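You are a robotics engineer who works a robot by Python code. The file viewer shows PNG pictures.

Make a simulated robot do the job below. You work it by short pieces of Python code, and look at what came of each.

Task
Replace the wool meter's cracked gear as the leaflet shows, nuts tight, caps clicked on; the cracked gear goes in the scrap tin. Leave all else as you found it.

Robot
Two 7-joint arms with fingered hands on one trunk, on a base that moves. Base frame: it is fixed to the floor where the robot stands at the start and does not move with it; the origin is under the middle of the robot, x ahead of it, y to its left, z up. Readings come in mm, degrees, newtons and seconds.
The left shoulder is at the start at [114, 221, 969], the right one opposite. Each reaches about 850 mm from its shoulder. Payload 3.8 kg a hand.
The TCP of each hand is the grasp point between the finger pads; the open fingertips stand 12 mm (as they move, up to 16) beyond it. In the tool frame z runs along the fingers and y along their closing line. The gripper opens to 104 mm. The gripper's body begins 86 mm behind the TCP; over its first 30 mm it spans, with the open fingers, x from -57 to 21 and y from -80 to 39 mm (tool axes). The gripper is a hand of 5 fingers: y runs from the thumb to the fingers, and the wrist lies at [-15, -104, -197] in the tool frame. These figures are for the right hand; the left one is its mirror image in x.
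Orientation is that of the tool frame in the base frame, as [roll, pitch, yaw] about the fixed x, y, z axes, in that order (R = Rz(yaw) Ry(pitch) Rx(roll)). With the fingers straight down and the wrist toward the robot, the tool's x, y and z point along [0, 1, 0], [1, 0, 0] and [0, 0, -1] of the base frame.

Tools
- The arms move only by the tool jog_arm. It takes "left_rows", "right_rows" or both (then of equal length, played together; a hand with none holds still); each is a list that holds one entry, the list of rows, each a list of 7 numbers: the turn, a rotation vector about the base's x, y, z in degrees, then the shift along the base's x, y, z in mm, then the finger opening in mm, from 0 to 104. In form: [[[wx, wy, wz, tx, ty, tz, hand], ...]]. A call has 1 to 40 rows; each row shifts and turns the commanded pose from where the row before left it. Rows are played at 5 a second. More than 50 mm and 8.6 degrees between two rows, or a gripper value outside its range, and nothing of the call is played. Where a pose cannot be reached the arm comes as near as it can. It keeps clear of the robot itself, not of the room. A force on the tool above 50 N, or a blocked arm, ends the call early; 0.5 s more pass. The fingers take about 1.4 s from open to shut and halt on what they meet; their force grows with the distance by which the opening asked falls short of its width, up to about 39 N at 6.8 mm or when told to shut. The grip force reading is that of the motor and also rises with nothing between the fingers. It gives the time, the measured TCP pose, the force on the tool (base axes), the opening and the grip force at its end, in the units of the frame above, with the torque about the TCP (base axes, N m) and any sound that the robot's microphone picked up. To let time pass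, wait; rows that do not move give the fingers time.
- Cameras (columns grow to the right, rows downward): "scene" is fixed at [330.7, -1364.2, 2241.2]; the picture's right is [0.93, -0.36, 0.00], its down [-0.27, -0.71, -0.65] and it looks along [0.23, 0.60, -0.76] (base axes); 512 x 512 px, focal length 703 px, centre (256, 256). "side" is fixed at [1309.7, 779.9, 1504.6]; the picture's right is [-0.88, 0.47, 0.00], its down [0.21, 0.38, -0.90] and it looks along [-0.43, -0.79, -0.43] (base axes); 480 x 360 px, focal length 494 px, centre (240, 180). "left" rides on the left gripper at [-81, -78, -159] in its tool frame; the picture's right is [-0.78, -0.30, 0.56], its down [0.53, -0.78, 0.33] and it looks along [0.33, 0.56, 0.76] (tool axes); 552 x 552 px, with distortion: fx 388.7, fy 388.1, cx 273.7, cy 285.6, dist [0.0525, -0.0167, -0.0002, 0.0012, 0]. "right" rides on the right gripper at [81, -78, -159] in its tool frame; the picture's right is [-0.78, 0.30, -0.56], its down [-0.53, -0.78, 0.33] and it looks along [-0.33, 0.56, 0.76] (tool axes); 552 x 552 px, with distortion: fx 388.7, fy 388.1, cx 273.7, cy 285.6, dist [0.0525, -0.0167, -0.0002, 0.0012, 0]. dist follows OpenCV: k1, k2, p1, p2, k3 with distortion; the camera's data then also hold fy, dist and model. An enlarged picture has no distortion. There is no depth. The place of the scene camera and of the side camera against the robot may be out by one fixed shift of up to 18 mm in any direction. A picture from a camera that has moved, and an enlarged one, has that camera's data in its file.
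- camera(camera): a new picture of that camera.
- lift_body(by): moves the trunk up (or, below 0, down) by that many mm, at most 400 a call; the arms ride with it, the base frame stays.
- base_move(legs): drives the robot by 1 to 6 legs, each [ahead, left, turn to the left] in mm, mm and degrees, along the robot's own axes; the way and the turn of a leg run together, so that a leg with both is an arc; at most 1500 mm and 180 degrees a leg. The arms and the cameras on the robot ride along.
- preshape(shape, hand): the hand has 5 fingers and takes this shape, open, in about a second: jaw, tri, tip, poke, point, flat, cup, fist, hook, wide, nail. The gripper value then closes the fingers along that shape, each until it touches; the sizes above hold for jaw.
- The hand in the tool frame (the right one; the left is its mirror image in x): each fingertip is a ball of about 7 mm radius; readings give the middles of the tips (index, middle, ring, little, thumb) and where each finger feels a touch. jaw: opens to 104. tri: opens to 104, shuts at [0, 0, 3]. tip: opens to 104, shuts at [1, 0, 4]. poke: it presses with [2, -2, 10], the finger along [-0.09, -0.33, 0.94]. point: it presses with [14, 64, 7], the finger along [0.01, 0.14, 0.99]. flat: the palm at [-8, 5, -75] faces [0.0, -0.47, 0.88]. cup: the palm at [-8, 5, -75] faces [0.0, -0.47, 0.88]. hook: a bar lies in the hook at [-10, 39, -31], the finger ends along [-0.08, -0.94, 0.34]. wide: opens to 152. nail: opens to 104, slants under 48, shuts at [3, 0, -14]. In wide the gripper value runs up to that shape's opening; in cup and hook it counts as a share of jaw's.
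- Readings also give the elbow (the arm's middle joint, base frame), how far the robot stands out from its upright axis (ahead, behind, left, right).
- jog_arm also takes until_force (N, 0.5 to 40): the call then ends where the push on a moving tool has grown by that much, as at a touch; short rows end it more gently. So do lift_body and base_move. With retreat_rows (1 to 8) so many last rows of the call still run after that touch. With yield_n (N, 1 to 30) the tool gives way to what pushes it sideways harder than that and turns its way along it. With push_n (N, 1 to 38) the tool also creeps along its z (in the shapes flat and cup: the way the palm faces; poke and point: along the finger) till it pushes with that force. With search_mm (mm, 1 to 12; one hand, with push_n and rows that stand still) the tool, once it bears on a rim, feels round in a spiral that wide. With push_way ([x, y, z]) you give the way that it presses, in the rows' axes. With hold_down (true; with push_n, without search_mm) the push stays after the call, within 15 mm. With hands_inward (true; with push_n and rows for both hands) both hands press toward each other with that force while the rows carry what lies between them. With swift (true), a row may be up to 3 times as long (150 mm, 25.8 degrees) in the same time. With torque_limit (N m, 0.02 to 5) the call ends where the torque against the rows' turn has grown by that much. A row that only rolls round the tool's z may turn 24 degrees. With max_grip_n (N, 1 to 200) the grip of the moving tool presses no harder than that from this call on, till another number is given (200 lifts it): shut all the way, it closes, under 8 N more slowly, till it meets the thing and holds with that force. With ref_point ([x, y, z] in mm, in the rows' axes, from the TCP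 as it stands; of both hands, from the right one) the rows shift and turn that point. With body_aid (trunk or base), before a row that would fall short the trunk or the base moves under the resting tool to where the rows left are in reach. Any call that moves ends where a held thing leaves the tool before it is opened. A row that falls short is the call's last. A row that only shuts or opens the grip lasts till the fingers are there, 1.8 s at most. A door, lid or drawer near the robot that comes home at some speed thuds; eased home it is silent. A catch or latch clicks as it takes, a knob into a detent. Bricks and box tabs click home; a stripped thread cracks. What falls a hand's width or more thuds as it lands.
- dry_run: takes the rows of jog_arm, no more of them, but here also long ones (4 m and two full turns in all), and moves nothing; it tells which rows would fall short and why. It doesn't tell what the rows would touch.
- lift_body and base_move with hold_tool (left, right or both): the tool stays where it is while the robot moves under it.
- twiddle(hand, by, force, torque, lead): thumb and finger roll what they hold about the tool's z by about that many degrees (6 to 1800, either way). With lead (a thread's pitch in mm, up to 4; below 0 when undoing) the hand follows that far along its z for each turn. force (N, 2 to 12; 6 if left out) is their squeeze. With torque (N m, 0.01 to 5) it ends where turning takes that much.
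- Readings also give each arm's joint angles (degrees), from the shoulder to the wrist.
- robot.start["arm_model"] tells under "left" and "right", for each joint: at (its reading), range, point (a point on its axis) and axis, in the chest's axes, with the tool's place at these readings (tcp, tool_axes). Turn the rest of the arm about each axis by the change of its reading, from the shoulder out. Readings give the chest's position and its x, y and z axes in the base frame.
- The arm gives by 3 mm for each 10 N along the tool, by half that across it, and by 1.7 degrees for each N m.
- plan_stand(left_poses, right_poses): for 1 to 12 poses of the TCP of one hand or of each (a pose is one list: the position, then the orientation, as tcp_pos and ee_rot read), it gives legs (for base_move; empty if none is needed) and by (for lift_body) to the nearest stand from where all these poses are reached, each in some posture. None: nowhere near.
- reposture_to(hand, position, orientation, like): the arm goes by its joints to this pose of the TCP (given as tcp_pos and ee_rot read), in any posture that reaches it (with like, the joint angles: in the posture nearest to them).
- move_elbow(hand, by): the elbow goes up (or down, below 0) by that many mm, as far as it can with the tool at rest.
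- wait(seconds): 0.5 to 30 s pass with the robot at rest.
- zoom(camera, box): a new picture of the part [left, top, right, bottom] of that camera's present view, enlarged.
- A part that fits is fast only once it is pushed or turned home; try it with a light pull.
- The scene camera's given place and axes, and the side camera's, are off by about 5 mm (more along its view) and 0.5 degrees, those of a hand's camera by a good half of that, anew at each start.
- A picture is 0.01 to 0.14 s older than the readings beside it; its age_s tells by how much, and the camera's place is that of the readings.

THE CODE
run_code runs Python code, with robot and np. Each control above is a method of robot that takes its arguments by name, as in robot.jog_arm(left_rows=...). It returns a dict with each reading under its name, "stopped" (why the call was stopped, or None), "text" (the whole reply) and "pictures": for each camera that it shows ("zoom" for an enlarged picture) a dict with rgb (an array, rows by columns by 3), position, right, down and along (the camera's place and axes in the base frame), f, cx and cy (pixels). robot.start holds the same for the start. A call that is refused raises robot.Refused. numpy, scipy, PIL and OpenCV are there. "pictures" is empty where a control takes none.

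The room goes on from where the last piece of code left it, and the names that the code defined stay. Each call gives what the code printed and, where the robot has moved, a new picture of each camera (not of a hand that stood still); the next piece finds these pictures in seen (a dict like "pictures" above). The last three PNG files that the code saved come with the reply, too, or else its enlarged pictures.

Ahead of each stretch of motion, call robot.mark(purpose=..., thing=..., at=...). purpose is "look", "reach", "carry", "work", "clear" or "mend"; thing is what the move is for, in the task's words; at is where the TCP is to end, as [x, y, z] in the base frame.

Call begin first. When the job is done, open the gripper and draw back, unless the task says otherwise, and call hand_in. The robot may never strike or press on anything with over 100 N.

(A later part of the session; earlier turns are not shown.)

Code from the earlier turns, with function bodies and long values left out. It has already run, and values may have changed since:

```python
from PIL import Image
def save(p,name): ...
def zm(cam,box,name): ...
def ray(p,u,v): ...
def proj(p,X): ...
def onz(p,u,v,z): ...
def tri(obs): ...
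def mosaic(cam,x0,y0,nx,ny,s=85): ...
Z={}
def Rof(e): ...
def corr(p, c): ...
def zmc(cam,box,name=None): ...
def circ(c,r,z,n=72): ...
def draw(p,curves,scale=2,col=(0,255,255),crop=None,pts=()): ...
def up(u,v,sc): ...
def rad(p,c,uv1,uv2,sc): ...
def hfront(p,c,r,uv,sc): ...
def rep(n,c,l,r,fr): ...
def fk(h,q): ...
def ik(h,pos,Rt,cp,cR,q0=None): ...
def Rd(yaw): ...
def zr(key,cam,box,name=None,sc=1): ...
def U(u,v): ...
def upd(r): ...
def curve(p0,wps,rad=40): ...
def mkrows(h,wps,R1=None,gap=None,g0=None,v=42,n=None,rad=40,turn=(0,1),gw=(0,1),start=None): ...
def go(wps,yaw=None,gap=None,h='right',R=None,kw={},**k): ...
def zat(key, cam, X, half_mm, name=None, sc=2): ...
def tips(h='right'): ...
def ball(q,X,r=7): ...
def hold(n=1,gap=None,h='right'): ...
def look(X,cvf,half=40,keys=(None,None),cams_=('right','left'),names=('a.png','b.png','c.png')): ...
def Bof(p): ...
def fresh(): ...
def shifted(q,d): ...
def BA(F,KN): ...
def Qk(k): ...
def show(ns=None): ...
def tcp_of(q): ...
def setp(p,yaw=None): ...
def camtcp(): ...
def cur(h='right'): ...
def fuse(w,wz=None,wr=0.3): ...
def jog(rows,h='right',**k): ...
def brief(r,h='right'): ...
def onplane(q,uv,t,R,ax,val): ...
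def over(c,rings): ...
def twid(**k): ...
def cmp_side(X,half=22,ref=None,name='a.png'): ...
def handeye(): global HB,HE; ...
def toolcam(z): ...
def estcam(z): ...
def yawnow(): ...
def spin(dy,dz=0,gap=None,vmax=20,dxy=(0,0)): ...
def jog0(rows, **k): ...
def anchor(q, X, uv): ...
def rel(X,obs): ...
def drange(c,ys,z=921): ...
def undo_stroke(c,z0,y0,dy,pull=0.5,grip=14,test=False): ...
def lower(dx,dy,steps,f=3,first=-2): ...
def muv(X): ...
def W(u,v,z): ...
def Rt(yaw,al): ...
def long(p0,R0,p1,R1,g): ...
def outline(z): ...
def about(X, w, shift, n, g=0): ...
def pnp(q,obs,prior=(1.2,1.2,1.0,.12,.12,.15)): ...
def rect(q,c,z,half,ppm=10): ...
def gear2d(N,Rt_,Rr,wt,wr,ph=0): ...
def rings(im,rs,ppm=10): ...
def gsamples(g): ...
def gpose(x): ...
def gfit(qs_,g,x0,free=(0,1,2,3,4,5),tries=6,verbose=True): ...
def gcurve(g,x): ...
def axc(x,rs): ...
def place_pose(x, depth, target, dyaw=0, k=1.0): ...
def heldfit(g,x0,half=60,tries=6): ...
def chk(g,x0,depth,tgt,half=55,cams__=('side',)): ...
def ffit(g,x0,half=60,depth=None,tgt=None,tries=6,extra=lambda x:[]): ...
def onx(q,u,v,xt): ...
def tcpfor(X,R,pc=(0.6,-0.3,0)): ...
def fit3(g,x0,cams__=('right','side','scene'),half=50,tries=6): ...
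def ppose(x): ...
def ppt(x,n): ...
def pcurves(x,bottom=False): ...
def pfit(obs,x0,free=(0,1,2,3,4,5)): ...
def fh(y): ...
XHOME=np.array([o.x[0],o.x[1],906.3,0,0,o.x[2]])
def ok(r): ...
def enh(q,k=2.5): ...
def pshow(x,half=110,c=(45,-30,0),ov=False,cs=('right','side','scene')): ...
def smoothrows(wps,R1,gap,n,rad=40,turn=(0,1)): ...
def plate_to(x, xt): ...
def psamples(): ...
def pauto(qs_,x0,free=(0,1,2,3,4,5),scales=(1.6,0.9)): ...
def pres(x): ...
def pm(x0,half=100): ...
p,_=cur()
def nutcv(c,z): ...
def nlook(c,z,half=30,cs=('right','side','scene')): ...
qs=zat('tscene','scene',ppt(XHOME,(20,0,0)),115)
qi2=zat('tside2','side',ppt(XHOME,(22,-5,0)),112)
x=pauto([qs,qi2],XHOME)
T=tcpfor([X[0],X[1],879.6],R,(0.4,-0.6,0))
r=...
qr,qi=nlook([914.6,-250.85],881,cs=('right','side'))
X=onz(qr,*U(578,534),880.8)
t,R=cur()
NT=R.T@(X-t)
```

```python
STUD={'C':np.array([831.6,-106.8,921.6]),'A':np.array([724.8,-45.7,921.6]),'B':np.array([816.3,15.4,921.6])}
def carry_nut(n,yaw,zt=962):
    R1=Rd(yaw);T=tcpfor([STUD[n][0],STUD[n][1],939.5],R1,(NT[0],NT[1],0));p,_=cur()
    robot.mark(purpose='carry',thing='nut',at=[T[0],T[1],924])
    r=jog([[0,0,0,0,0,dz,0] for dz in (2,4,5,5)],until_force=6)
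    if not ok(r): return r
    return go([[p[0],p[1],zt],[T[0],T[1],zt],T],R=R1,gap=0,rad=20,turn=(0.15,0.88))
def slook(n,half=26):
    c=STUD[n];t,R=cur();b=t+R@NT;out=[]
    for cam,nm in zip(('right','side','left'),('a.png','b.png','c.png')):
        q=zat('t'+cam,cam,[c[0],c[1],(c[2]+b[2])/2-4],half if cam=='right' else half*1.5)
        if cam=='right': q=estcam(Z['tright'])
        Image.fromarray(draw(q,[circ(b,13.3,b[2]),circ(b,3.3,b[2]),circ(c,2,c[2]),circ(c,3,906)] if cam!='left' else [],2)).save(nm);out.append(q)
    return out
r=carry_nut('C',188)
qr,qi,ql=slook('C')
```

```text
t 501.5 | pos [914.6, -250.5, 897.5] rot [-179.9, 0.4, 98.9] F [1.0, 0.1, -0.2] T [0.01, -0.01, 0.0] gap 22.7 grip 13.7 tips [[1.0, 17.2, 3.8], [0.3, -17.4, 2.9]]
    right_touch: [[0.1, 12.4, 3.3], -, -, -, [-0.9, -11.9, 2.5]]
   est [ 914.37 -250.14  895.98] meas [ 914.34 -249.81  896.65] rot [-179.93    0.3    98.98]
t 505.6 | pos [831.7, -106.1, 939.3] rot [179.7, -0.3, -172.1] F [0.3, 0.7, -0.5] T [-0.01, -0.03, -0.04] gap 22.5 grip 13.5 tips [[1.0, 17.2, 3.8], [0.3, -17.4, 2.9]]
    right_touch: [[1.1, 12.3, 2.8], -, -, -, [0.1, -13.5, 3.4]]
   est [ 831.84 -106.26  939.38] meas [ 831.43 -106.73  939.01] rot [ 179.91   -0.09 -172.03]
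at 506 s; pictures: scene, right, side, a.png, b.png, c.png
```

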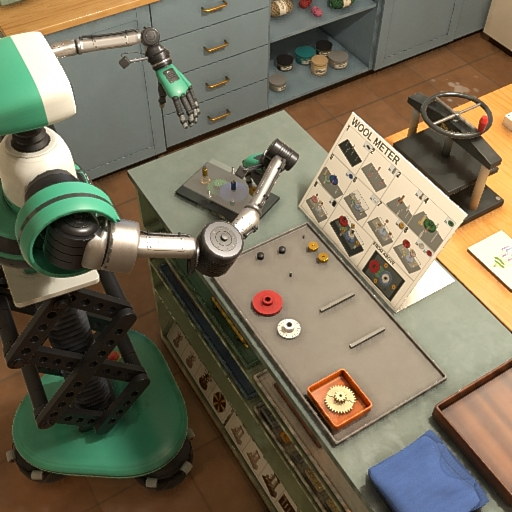

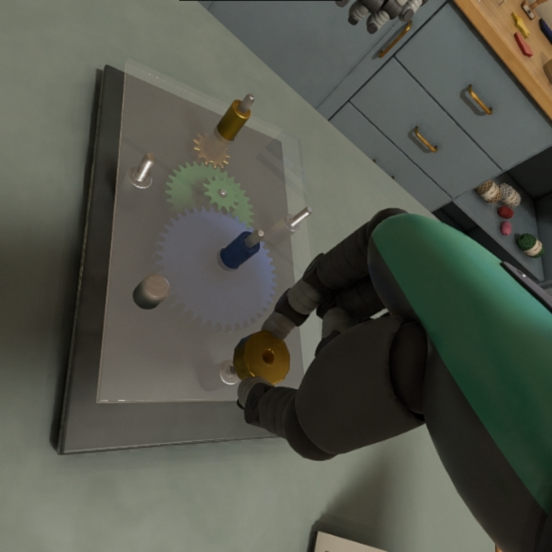

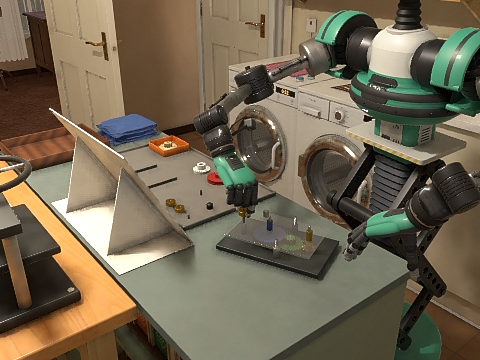

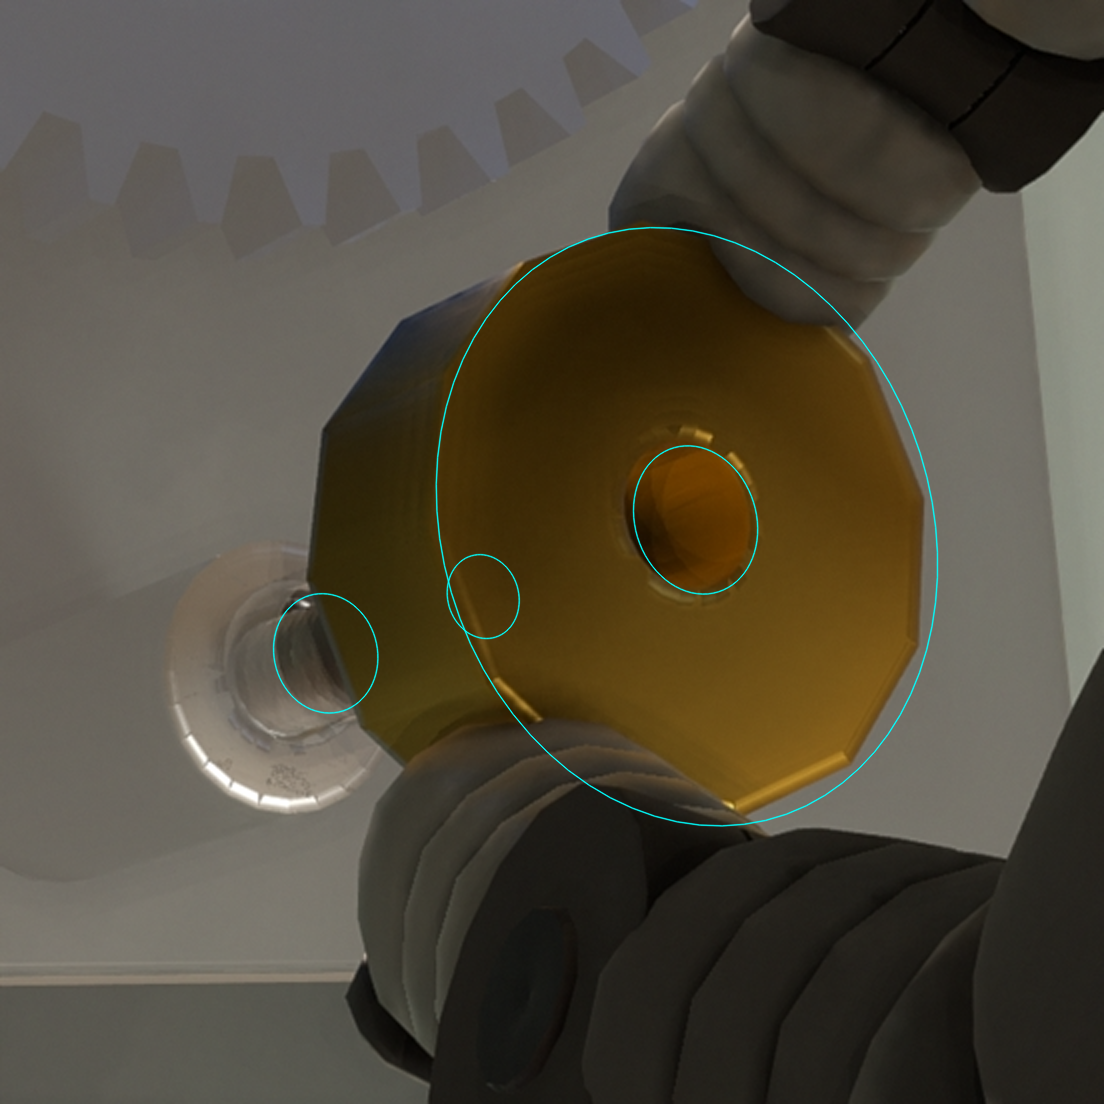

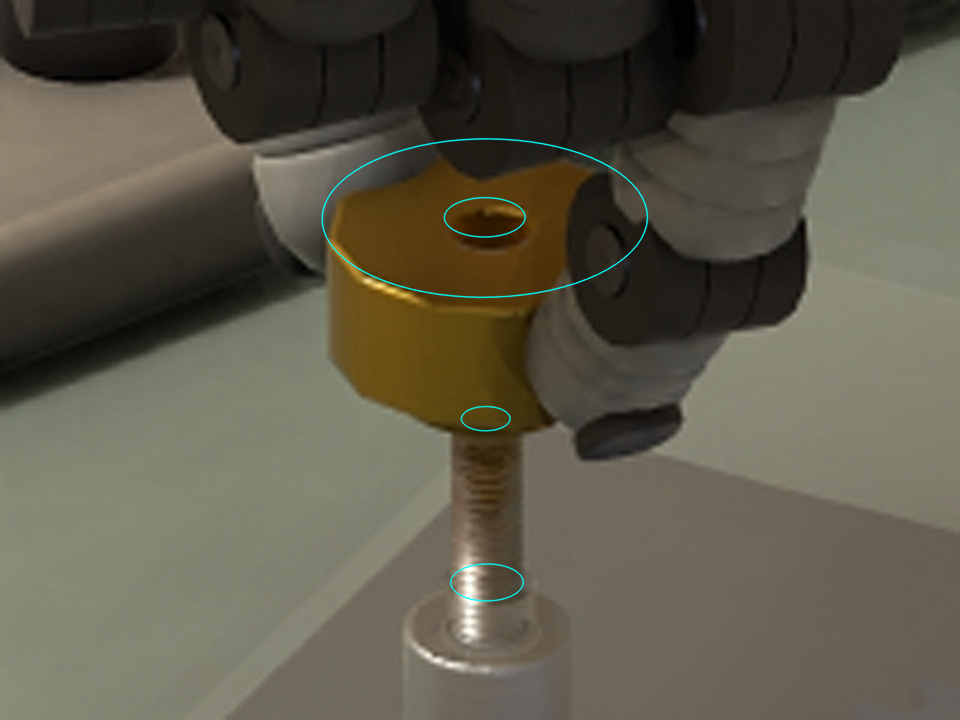

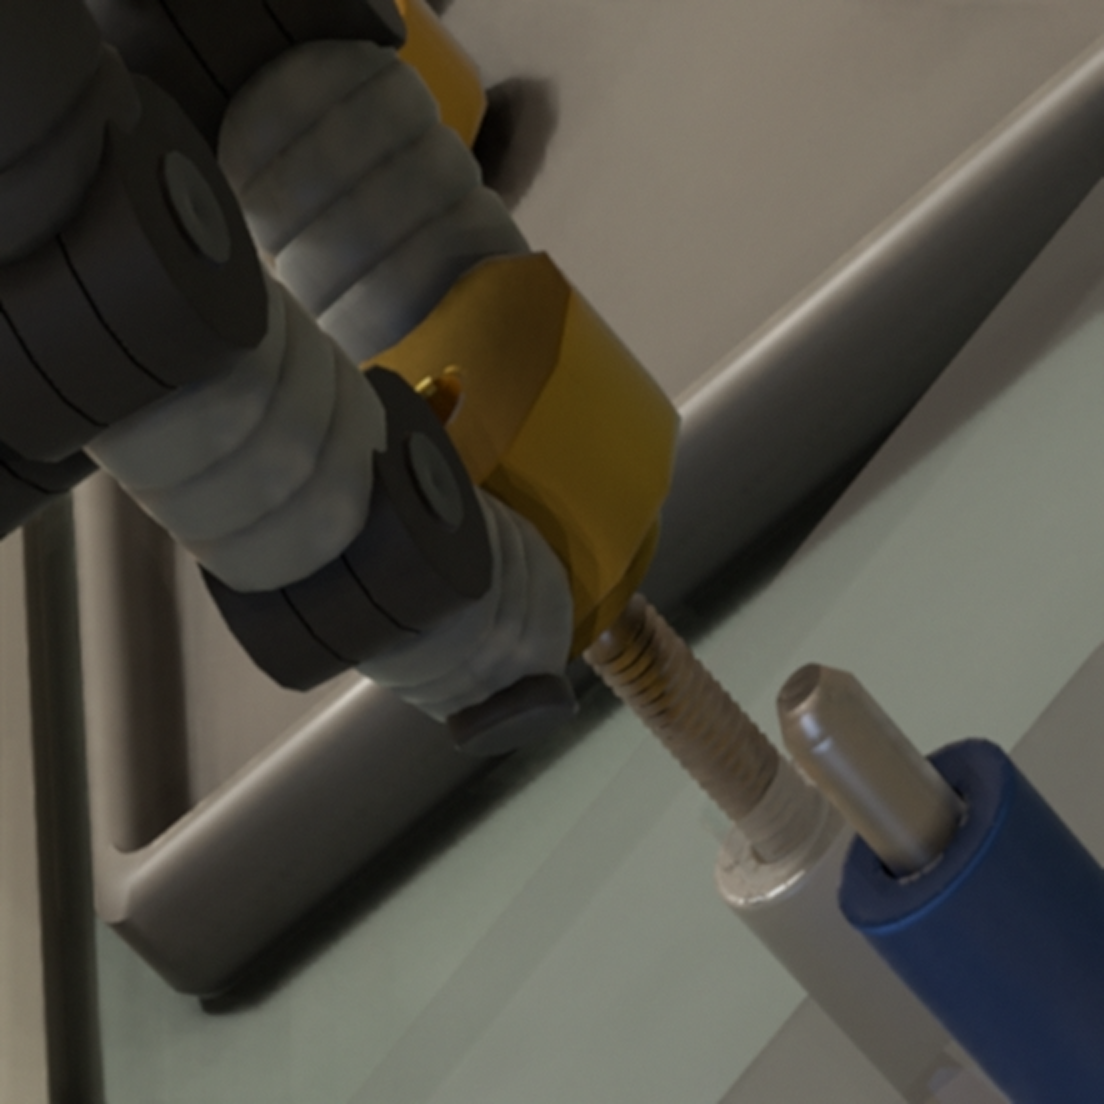

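```python
r=jog([[0,0,0,0.3,-0.25,-1,0]]+[[0,0,0,0,0,-dz,0] for dz in(1.2,1.5,2,3,3,2,1.5,1.2,1,1)],until_force=3)
qr,qi,ql=slook('C')
```

```text
t 508.2 | pos [832.1, -106.7, 925.2] rot [179.7, -0.3, -172.1] F [0.2, -0.1, 1.8] T [0.01, -0.03, -0.03] gap 22.4 grip 13.9 tips [[1.0, 17.2, 3.8], [0.3, -17.4, 2.9]]
    right_touch: [[1.3, 12.5, 2.9], -, -, -, [-1.1, -13.3, 2.4]]
    stopped in row 11 (right hand): the force on the tool changed by as much as was asked; the commanded pose now lies on the row's line, as far along as the tool got
   est [ 831.35 -107.37  924.8 ] meas [ 831.35 -107.37  924.8 ] rot [ 179.85   -0.15 -172.05]
at 508 s; pictures: scene, right, side, a.png, b.png, c.png
```

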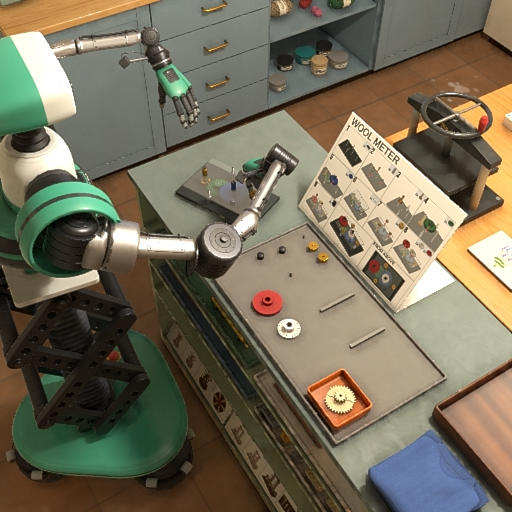

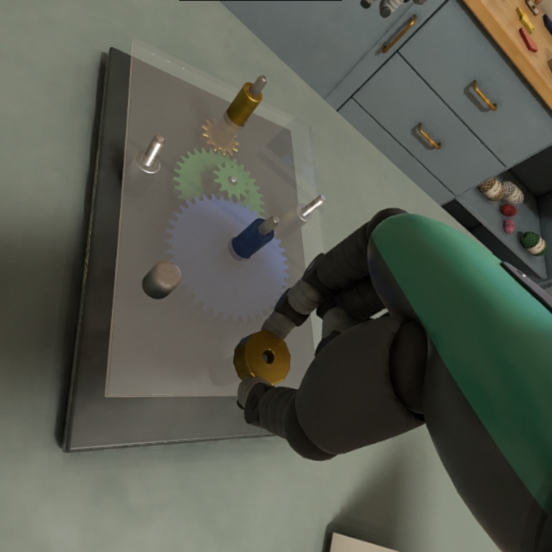

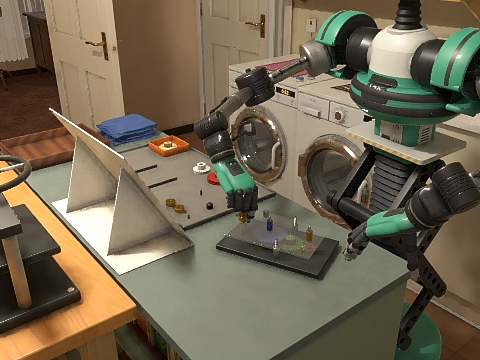

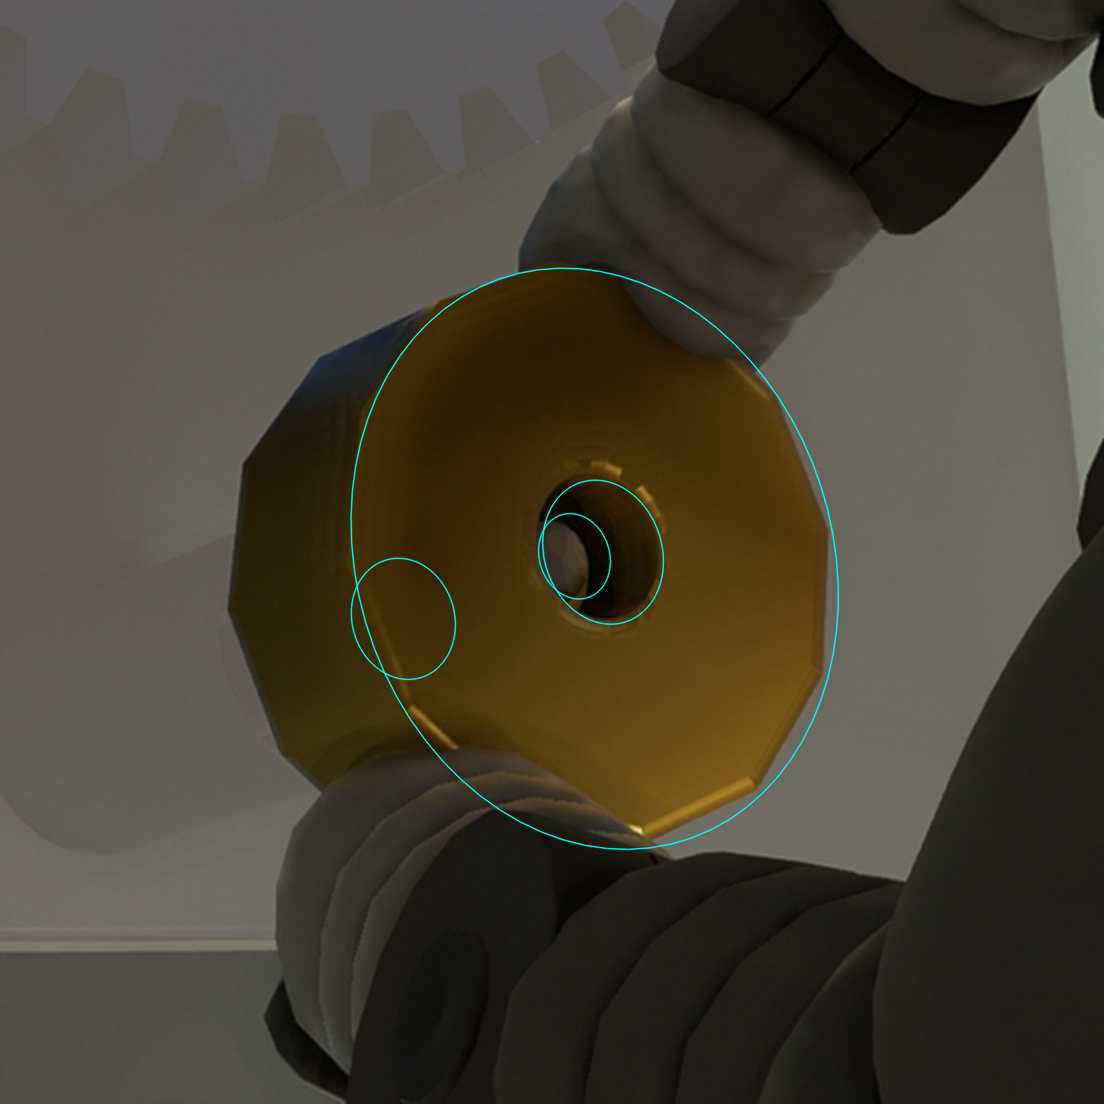

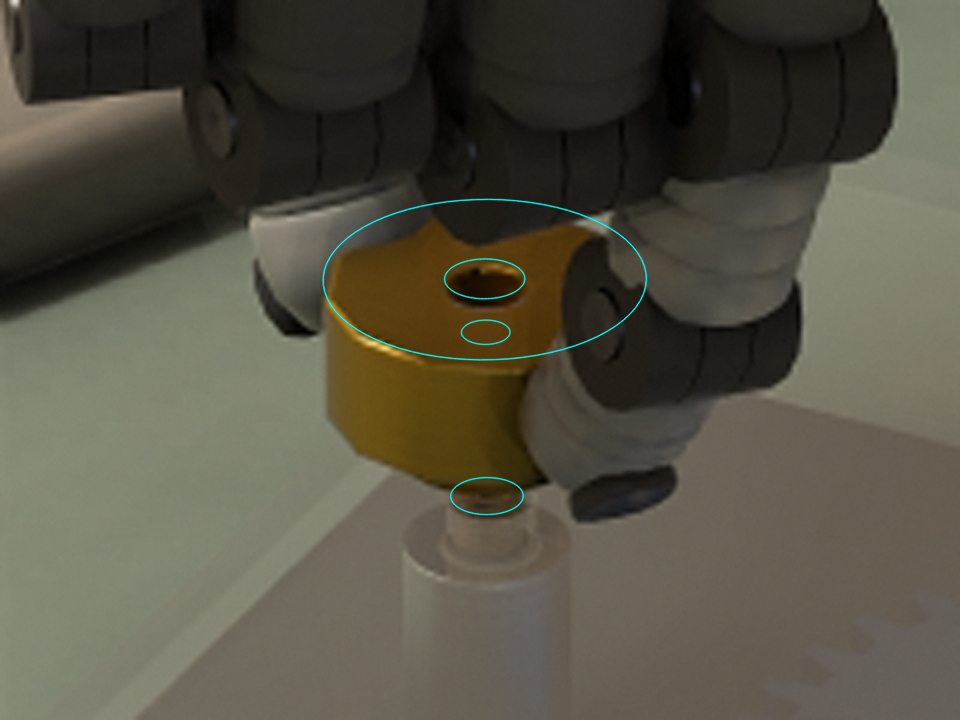

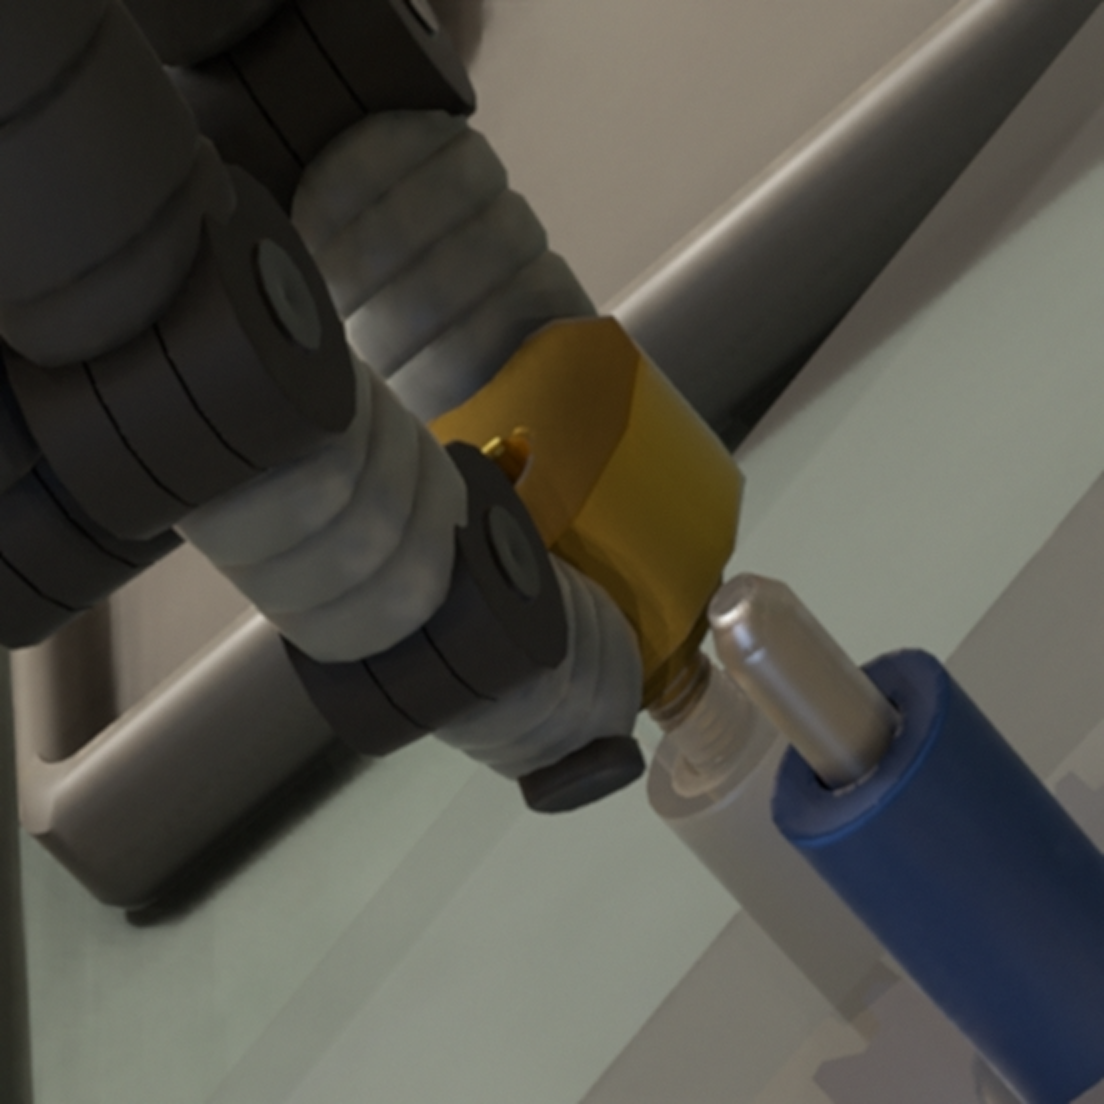

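```python
robot.mark(purpose='work',thing='nut',at=[831.6,-107,921])
p,_=cur()
r=jog0(spin(30-yawnow(),-0.7,0,15,dxy=(831.6-p[0],-107.0-p[1]))+hold(2,0),torque_limit=0.15)
TURN={'C':158}
qr,qi,ql=slook('C')
```

```text
t 511.3 | pos [832.0, -107.1, 925.0] rot [179.7, -0.3, 30.0] F [-4.4, -1.1, 0.0] T [0.0, 0.01, 0.05] gap 21.6 grip 14.2 tips [[-0.4, 14.9, 2.4], [-1.0, -18.6, 3.1]]
    right_mean force: [-3.28, -1.72, 0.53]
    right_touch: [[0.6, 11.4, 2.7], -, -, -, [-0.9, -13.4, 3.6]]
at 511 s; pictures: scene, right, side, a.png, b.png, c.png
```

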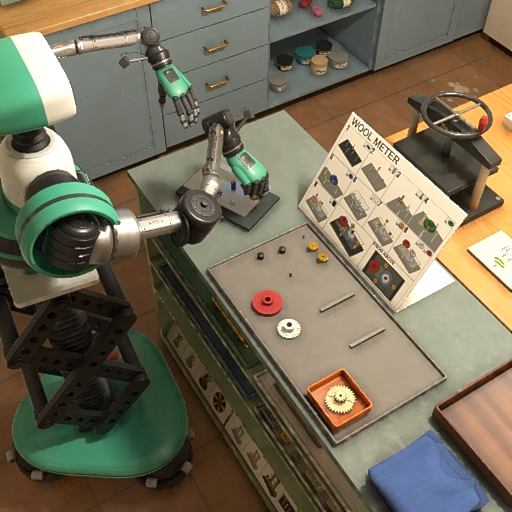

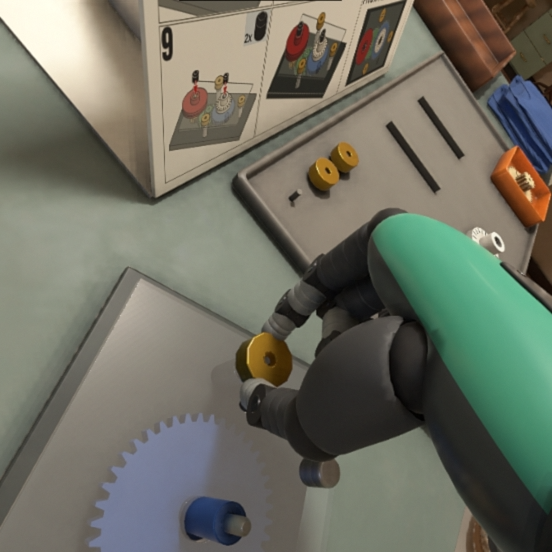

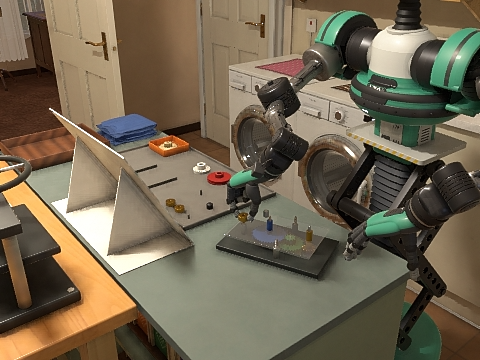

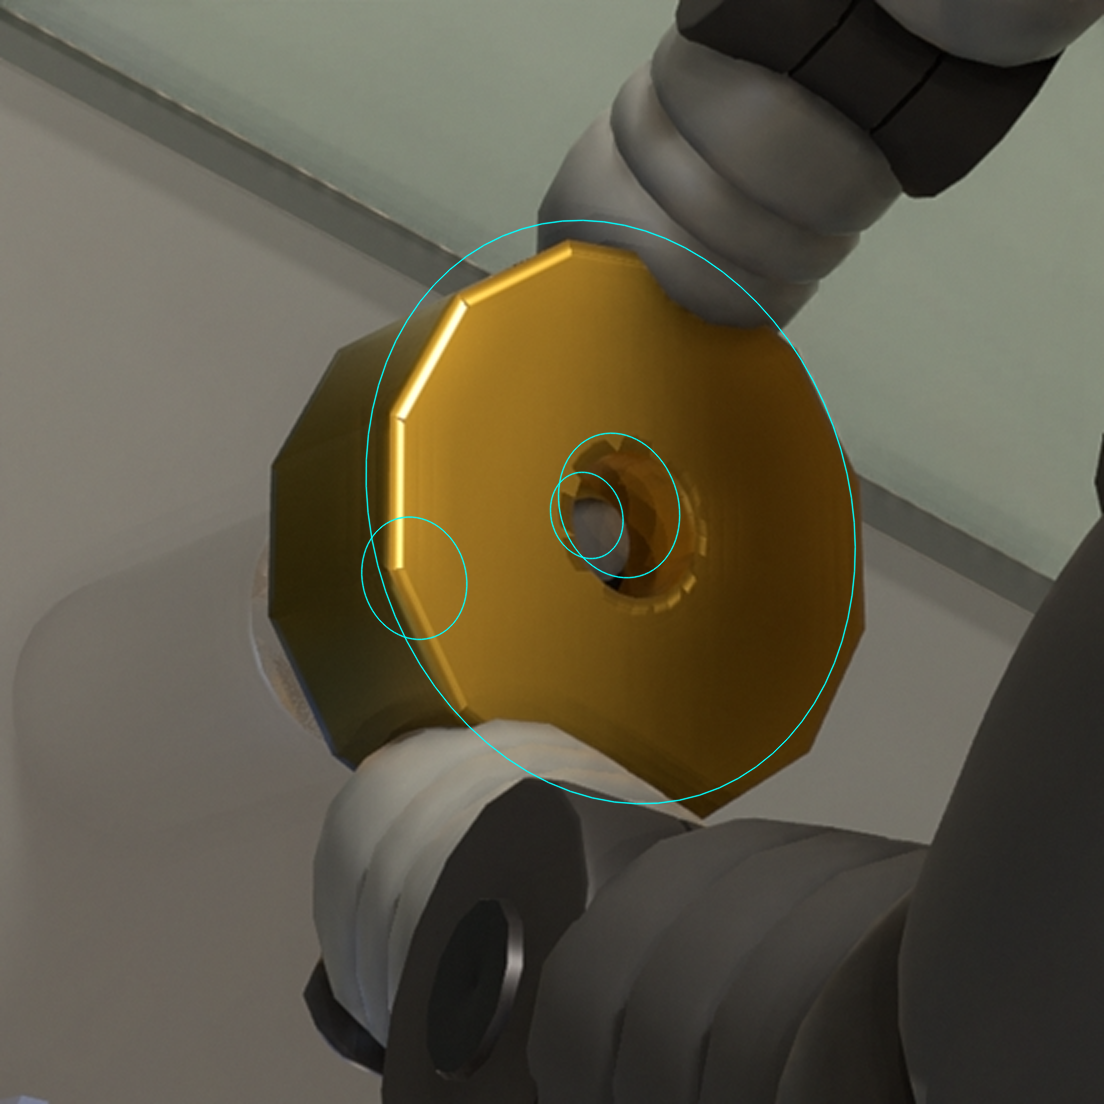

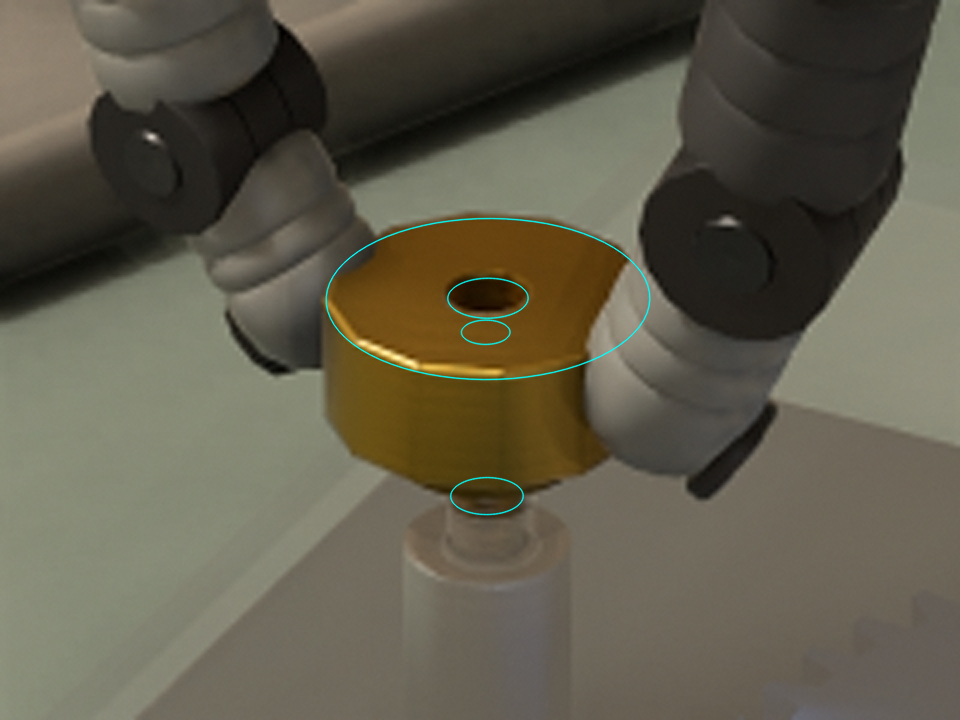

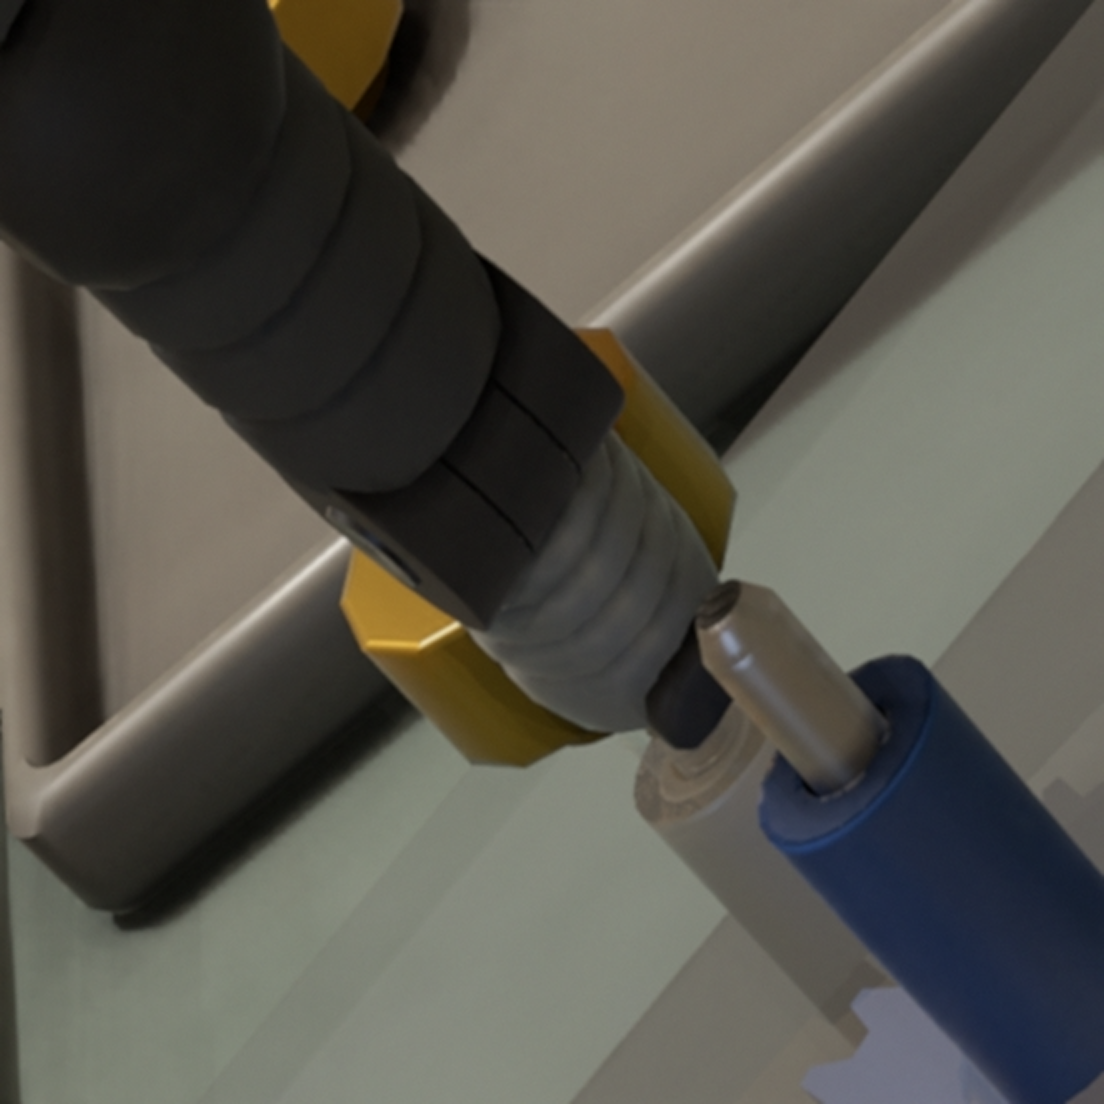

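```python
def tight_stroke(n,c,y0,y1,tl=0.15,grip=14,vmax=15):
    p,_=cur();z=max(920.2,924.7-TURN[n]/360)
    rows=hold(1,33)+spin(y0-yawnow(),z-p[2],33,22,dxy=(c[0]-p[0],c[1]-p[1]))+hold(1,0)
    r=jog0(rows,max_grip_n=grip)
    if not ok(r): return r,False
    ya=yawnow()
    r=jog0(spin(y1-y0,-(y0-y1)/360,0,vmax),torque_limit=tl)
    TURN[n]+=ya-yawnow();print('   turned',round(TURN[n]))
    return r,ok(r)
cC=(831.3,-107.15)
for i in range(3):
    r,go_on=tight_stroke('C',cC,190,30)
    if not go_on: break
cmp_side([*STUD['C'][:2],918])
```

```text
t 516.5 | pos [830.7, -105.7, 923.8] rot [179.8, -0.3, -170.0] F [0.9, -0.9, 0.0] T [0.0, 0.0, 0.0] gap 22.8 grip 5.8 tips [[0.0, 17.3, 3.3], [0.2, -18.3, 2.7]]
    right_touch: [[-1.2, 13.0, 3.6], -, -, -, [1.8, -12.8, 2.8]]
t 519.5 | pos [830.5, -105.9, 923.8] rot [179.6, -0.3, 30.1] F [-4.1, -2.1, -1.1] T [0.01, -0.03, 0.03] gap 21.5 grip 13.6 tips [[-0.6, 17.3, 4.5], [-1.5, -18.6, 2.6]]
    right_touch: [[-0.9, 13.0, 3.7], -, -, -, [-0.2, -13.0, 2.7]]
   turned 318
t 524.8 | pos [834.1, -105.7, 923.4] rot [179.9, 0.0, -170.0] F [0.6, 0.0, 0.3] T [0.01, -0.01, -0.01] gap 20.7 grip 13.9 tips [[1.1, 16.9, 4.1], [0.1, -17.8, 3.2]]
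    right_touch: [[1.2, 12.2, 3.4], -, -, -, [0.1, -13.2, 3.2]]
t 527.9 | pos [831.1, -107.2, 923.6] rot [179.7, -0.4, 30.2] F [-5.1, -2.5, -0.4] T [-0.03, 0.01, -0.01] gap 18.2 grip 14.1 tips [[0.1, 16.0, 4.4], [-1.5, -18.3, 3.2]]
    right_touch: [[1.5, 11.5, 4.5], -, -, -, [-0.5, -12.7, 2.9]]
   turned 478
t 533.1 | pos [832.2, -105.9, 923.5] rot [179.8, -0.1, -170.0] F [-0.6, -0.7, 1.5] T [0.03, 0.0, -0.02] gap 20.9 grip 6.3 tips [[-0.4, 17.7, 4.1], [-0.8, -19.0, 3.2]]
    right_touch: [[-0.7, 13.1, 3.9], -, -, -, [0.8, -13.1, 2.2]]
t 536.2 | pos [831.3, -106.1, 923.4] rot [179.5, -0.5, 30.0] F [-5.7, -2.7, -0.3] T [-0.04, -0.03, 0.01] gap 19.3 grip 14.1 tips [[1.1, 17.3, 4.7], [-1.1, -18.7, 2.7]]
    right_touch: [[0.2, 12.9, 3.8], -, -, -, [-0.2, -13.1, 2.8]]
   turned 638
at 536 s; pictures: scene, side, a.png
```

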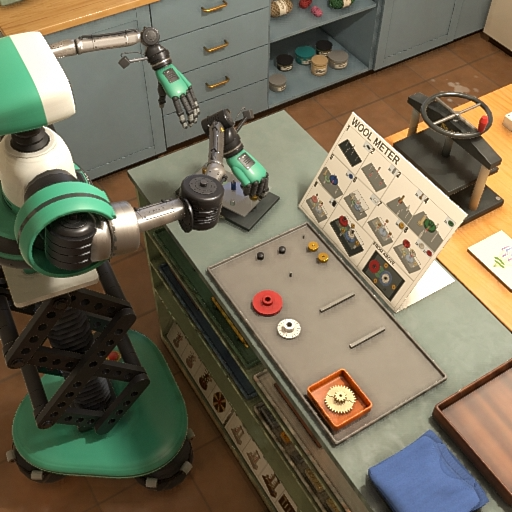

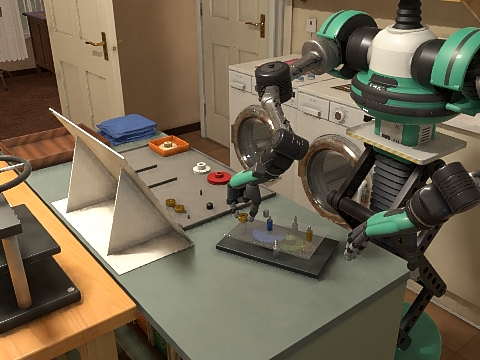

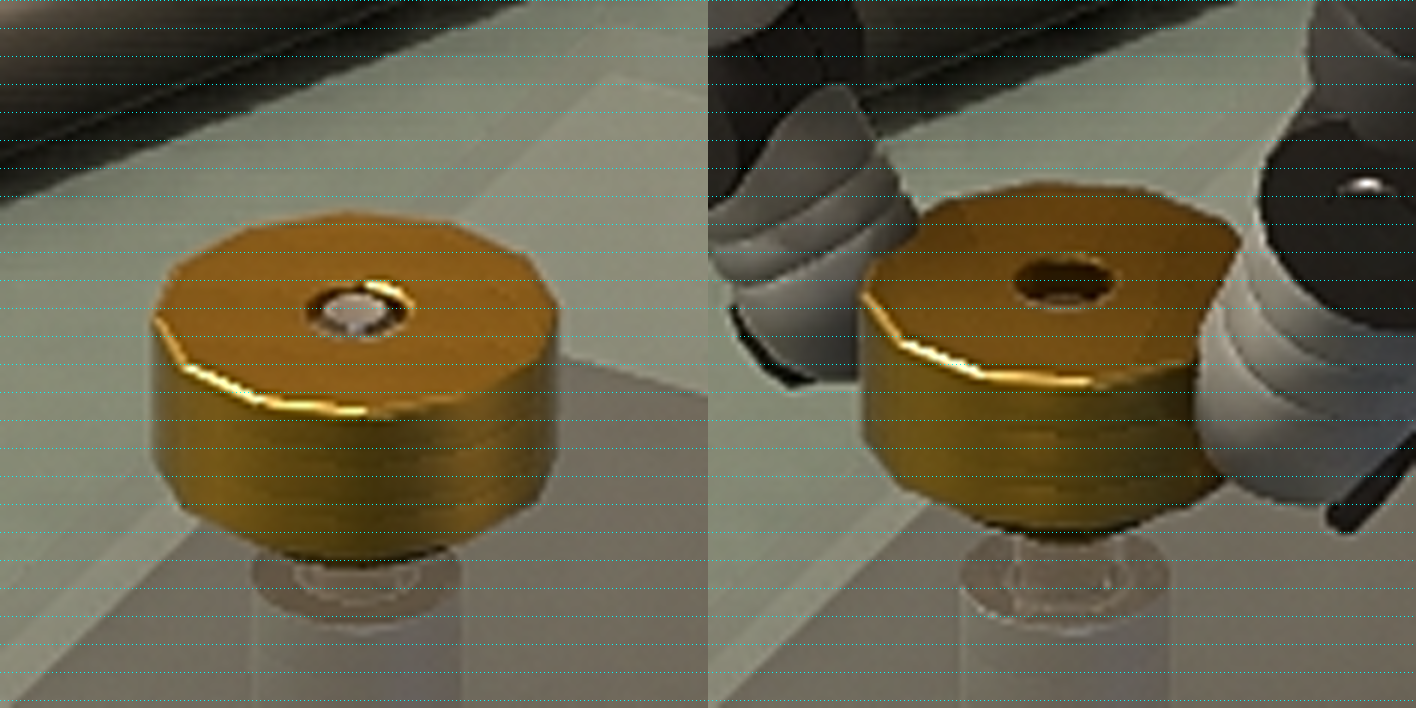

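```python
def tight_stroke(n,c,y0,y1,tl=0.15,grip=14,vmax=15,de=(0,0)):
    p,_=cur();z=max(920.2,924.7-TURN[n]/360)
    rows=hold(1,33)+spin(y0-yawnow(),z-p[2],33,22,dxy=(c[0]-p[0],c[1]-p[1]))+hold(1,0)
    r=jog0(rows,max_grip_n=grip)
    if not ok(r): return r,False
    ya=yawnow()
    r=jog0(spin(y1-y0,-(y0-y1)/360,0,vmax,dxy=de),torque_limit=tl)
    TURN[n]+=ya-yawnow();print('   turned',round(TURN[n]))
    return r,ok(r)
for i in range(4):
    r,go_on=tight_stroke('C',cC,190,30,de=(-1.0,-0.5))
    if not go_on: break
cmp_side([*STUD['C'][:2],918])
```

```text
t 541.3 | pos [832.2, -106.4, 923.2] rot [179.9, -0.1, -170.2] F [0.0, -1.4, 0.2] T [0.06, -0.06, -0.01] gap 20.3 grip 14.0 tips [[-0.7, 16.4, 3.0], [1.0, -17.8, 3.1]]
    right_touch: [[0.4, 11.5, 4.4], -, -, -, [0.7, -12.9, 3.0]]
t 544.4 | pos [832.2, -108.0, 923.3] rot [179.7, -0.3, 29.8] F [-3.5, -3.0, 0.2] T [-0.04, -0.02, 0.0] gap 18.9 grip 14.2 tips [[-0.7, 16.4, 3.0], [-0.8, -18.0, 2.5]]
    right_touch: [[-0.2, 12.6, 4.1], -, -, -, [-1.4, -13.3, 3.5]]
   turned 798
t 549.0 | pos [832.5, -104.1, 923.0] rot [-179.9, -0.4, -170.2] F [0.7, 0.6, 0.0] T [0.0, -0.01, 0.02] gap 22.0 grip 6.9 tips [[-0.7, 16.4, 3.0], [-1.1, -20.3, 2.8]]
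    right_touch: [[0.0, 12.4, 4.1], -, -, -, [0.4, -14.4, 2.9]]
t 552.1 | pos [830.8, -107.8, 923.5] rot [179.9, -0.3, 29.7] F [-4.6, -3.0, 0.9] T [0.01, 0.01, 0.06] gap 19.7 grip 13.8 tips [[0.6, 16.0, 3.4], [0.1, -19.2, 3.0]]
    right_touch: [[-0.2, 11.6, 3.4], -, -, -, [0.3, -13.7, 2.0]]
   turned 958
t 557.4 | pos [831.7, -103.6, 922.6] rot [179.9, -0.1, -170.3] F [0.3, 0.6, 0.1] T [0.0, 0.0, -0.05] gap 20.6 grip 6.1 tips [[1.3, 14.5, 3.6], [-0.8, -22.1, 2.6]]
    right_touch: [[2.0, 10.2, 4.2], -, -, -, [-1.0, -15.9, 3.1]]
t 560.4 | pos [832.2, -107.8, 922.3] rot [179.6, -0.1, 30.0] F [-2.8, -5.8, 0.3] T [-0.07, 0.03, 0.01] gap 18.0 grip 13.8 tips [[0.2, 14.6, 3.9], [-0.4, -18.6, 2.7]]
    right_touch: [[0.8, 10.4, 4.3], -, -, -, [0.0, -14.2, 3.3]]
   turned 1118
t 566.1 | pos [831.5, -104.3, 924.1] rot [179.8, -0.2, -170.3] F [-0.6, 0.8, 0.5] T [-0.02, -0.03, 0.0] gap 19.1 grip 13.8 tips [[-0.2, 13.7, 4.0], [-0.1, -21.1, 3.3]]
    right_touch: [[-0.2, 10.5, 4.3], -, -, -, [1.3, -16.4, 2.8]]
t 569.2 | pos [831.3, -106.9, 923.3] rot [179.7, -0.3, 29.9] F [-0.1, -5.5, 0.1] T [-0.05, -0.02, 0.04] gap 18.4 grip 14.2 tips [[0.6, 16.2, 3.4], [1.1, -19.2, 2.7]]
    right_touch: [[-0.8, 12.0, 4.1], -, -, -, [1.5, -14.3, 2.8]]
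   turned 1278
at 569 s; pictures: scene, side, a.png
```

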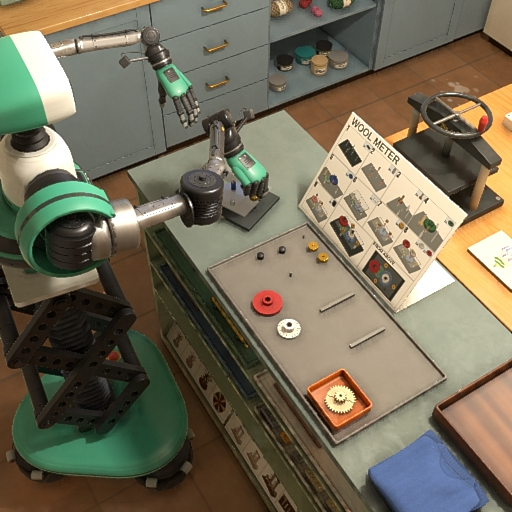

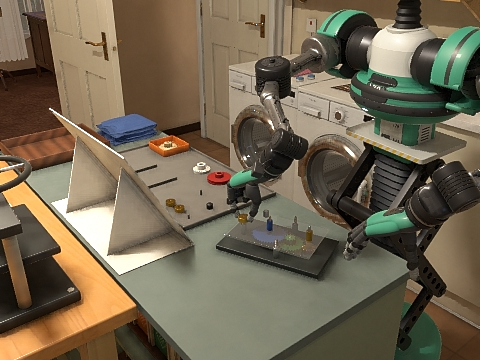

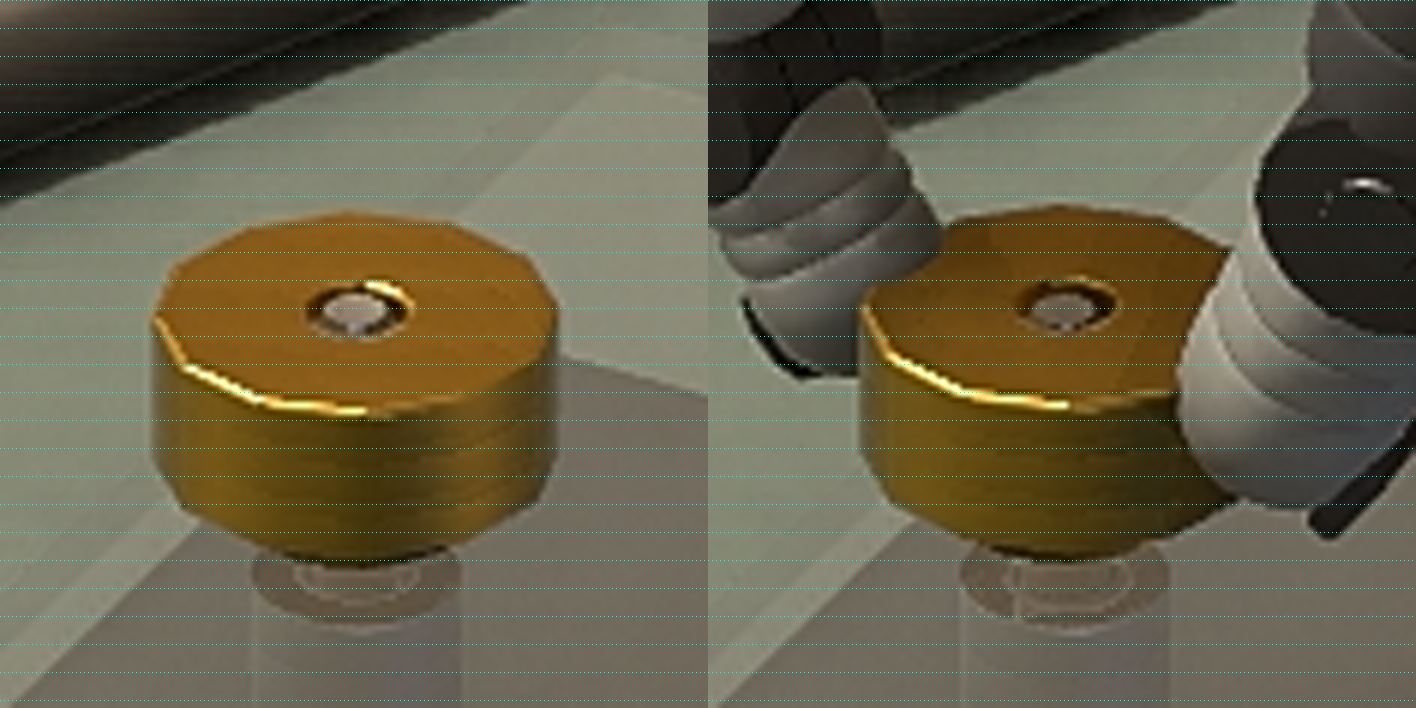

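```python
def tight_stroke(n,c,y0,y1,tl=0.15,grip=14,vmax=15,de=(0,0),sync=0.6):
    z=max(920.4,924.7-TURN[n]/360)
    r=jog0(hold(1,33));fuse(sync,sync,sync);p,R=cur()
    rows=spin(y0-yawnow(),z-p[2],33,22,dxy=(c[0]-p[0],c[1]-p[1]))+hold(1,0)
    r=jog0(rows,max_grip_n=grip)
    if not ok(r): return r,False
    ya=yawnow()
    r=jog0(spin(y1-y0,-(y0-y1)/360,0,vmax,dxy=de),torque_limit=tl)
    if r['stopped']: fuse(0.3,0.5,1)
    TURN[n]+=ya-yawnow();print('   turned',round(TURN[n]))
    return r,ok(r)
r,go_on=tight_stroke('C',(831.4,-107.0),190,30,de=(-0.6,-0.3),sync=1,vmax=12)
cmp_side([*STUD['C'][:2],918])
```

```text
t 571.1 | pos [831.3, -107.6, 923.1] rot [179.8, -0.1, 29.9] F [0.4, 0.0, 0.4] T [-0.01, 0.01, -0.03] gap 34.6 grip 0.1 tips [[0.7, 24.2, 4.0], [-0.4, -24.3, 3.2]]
    right_mean force: [-0.58, -1.03, 0.47]
   est [ 832.63 -106.43  922.64] meas [ 832.63 -106.43  922.64] rot [179.8  -0.1  29.9]
t 575.0 | pos [828.6, -104.6, 921.7] rot [179.8, 0.0, -170.0] F [-1.0, -0.8, -0.8] T [0.03, -0.03, 0.01] gap 20.4 grip 7.7 tips [[0.1, 16.3, 4.1], [0.4, -20.4, 3.3]]
    right_touch: [[0.3, 11.3, 3.1], -, -, -, [-0.8, -14.3, 3.3]]
t 578.7 | pos [832.9, -106.7, 922.4] rot [179.5, -0.6, 30.1] F [3.6, -2.0, -0.6] T [-0.02, -0.04, 0.04] gap 19.9 grip 13.8 tips [[0.1, 16.3, 4.1], [1.1, -17.9, 2.9]]
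    right_touch: [[1.2, 12.0, 3.9], -, -, -, [0.0, -13.3, 3.6]]
   turned 1438
at 579 s; pictures: scene, side, a.png
```

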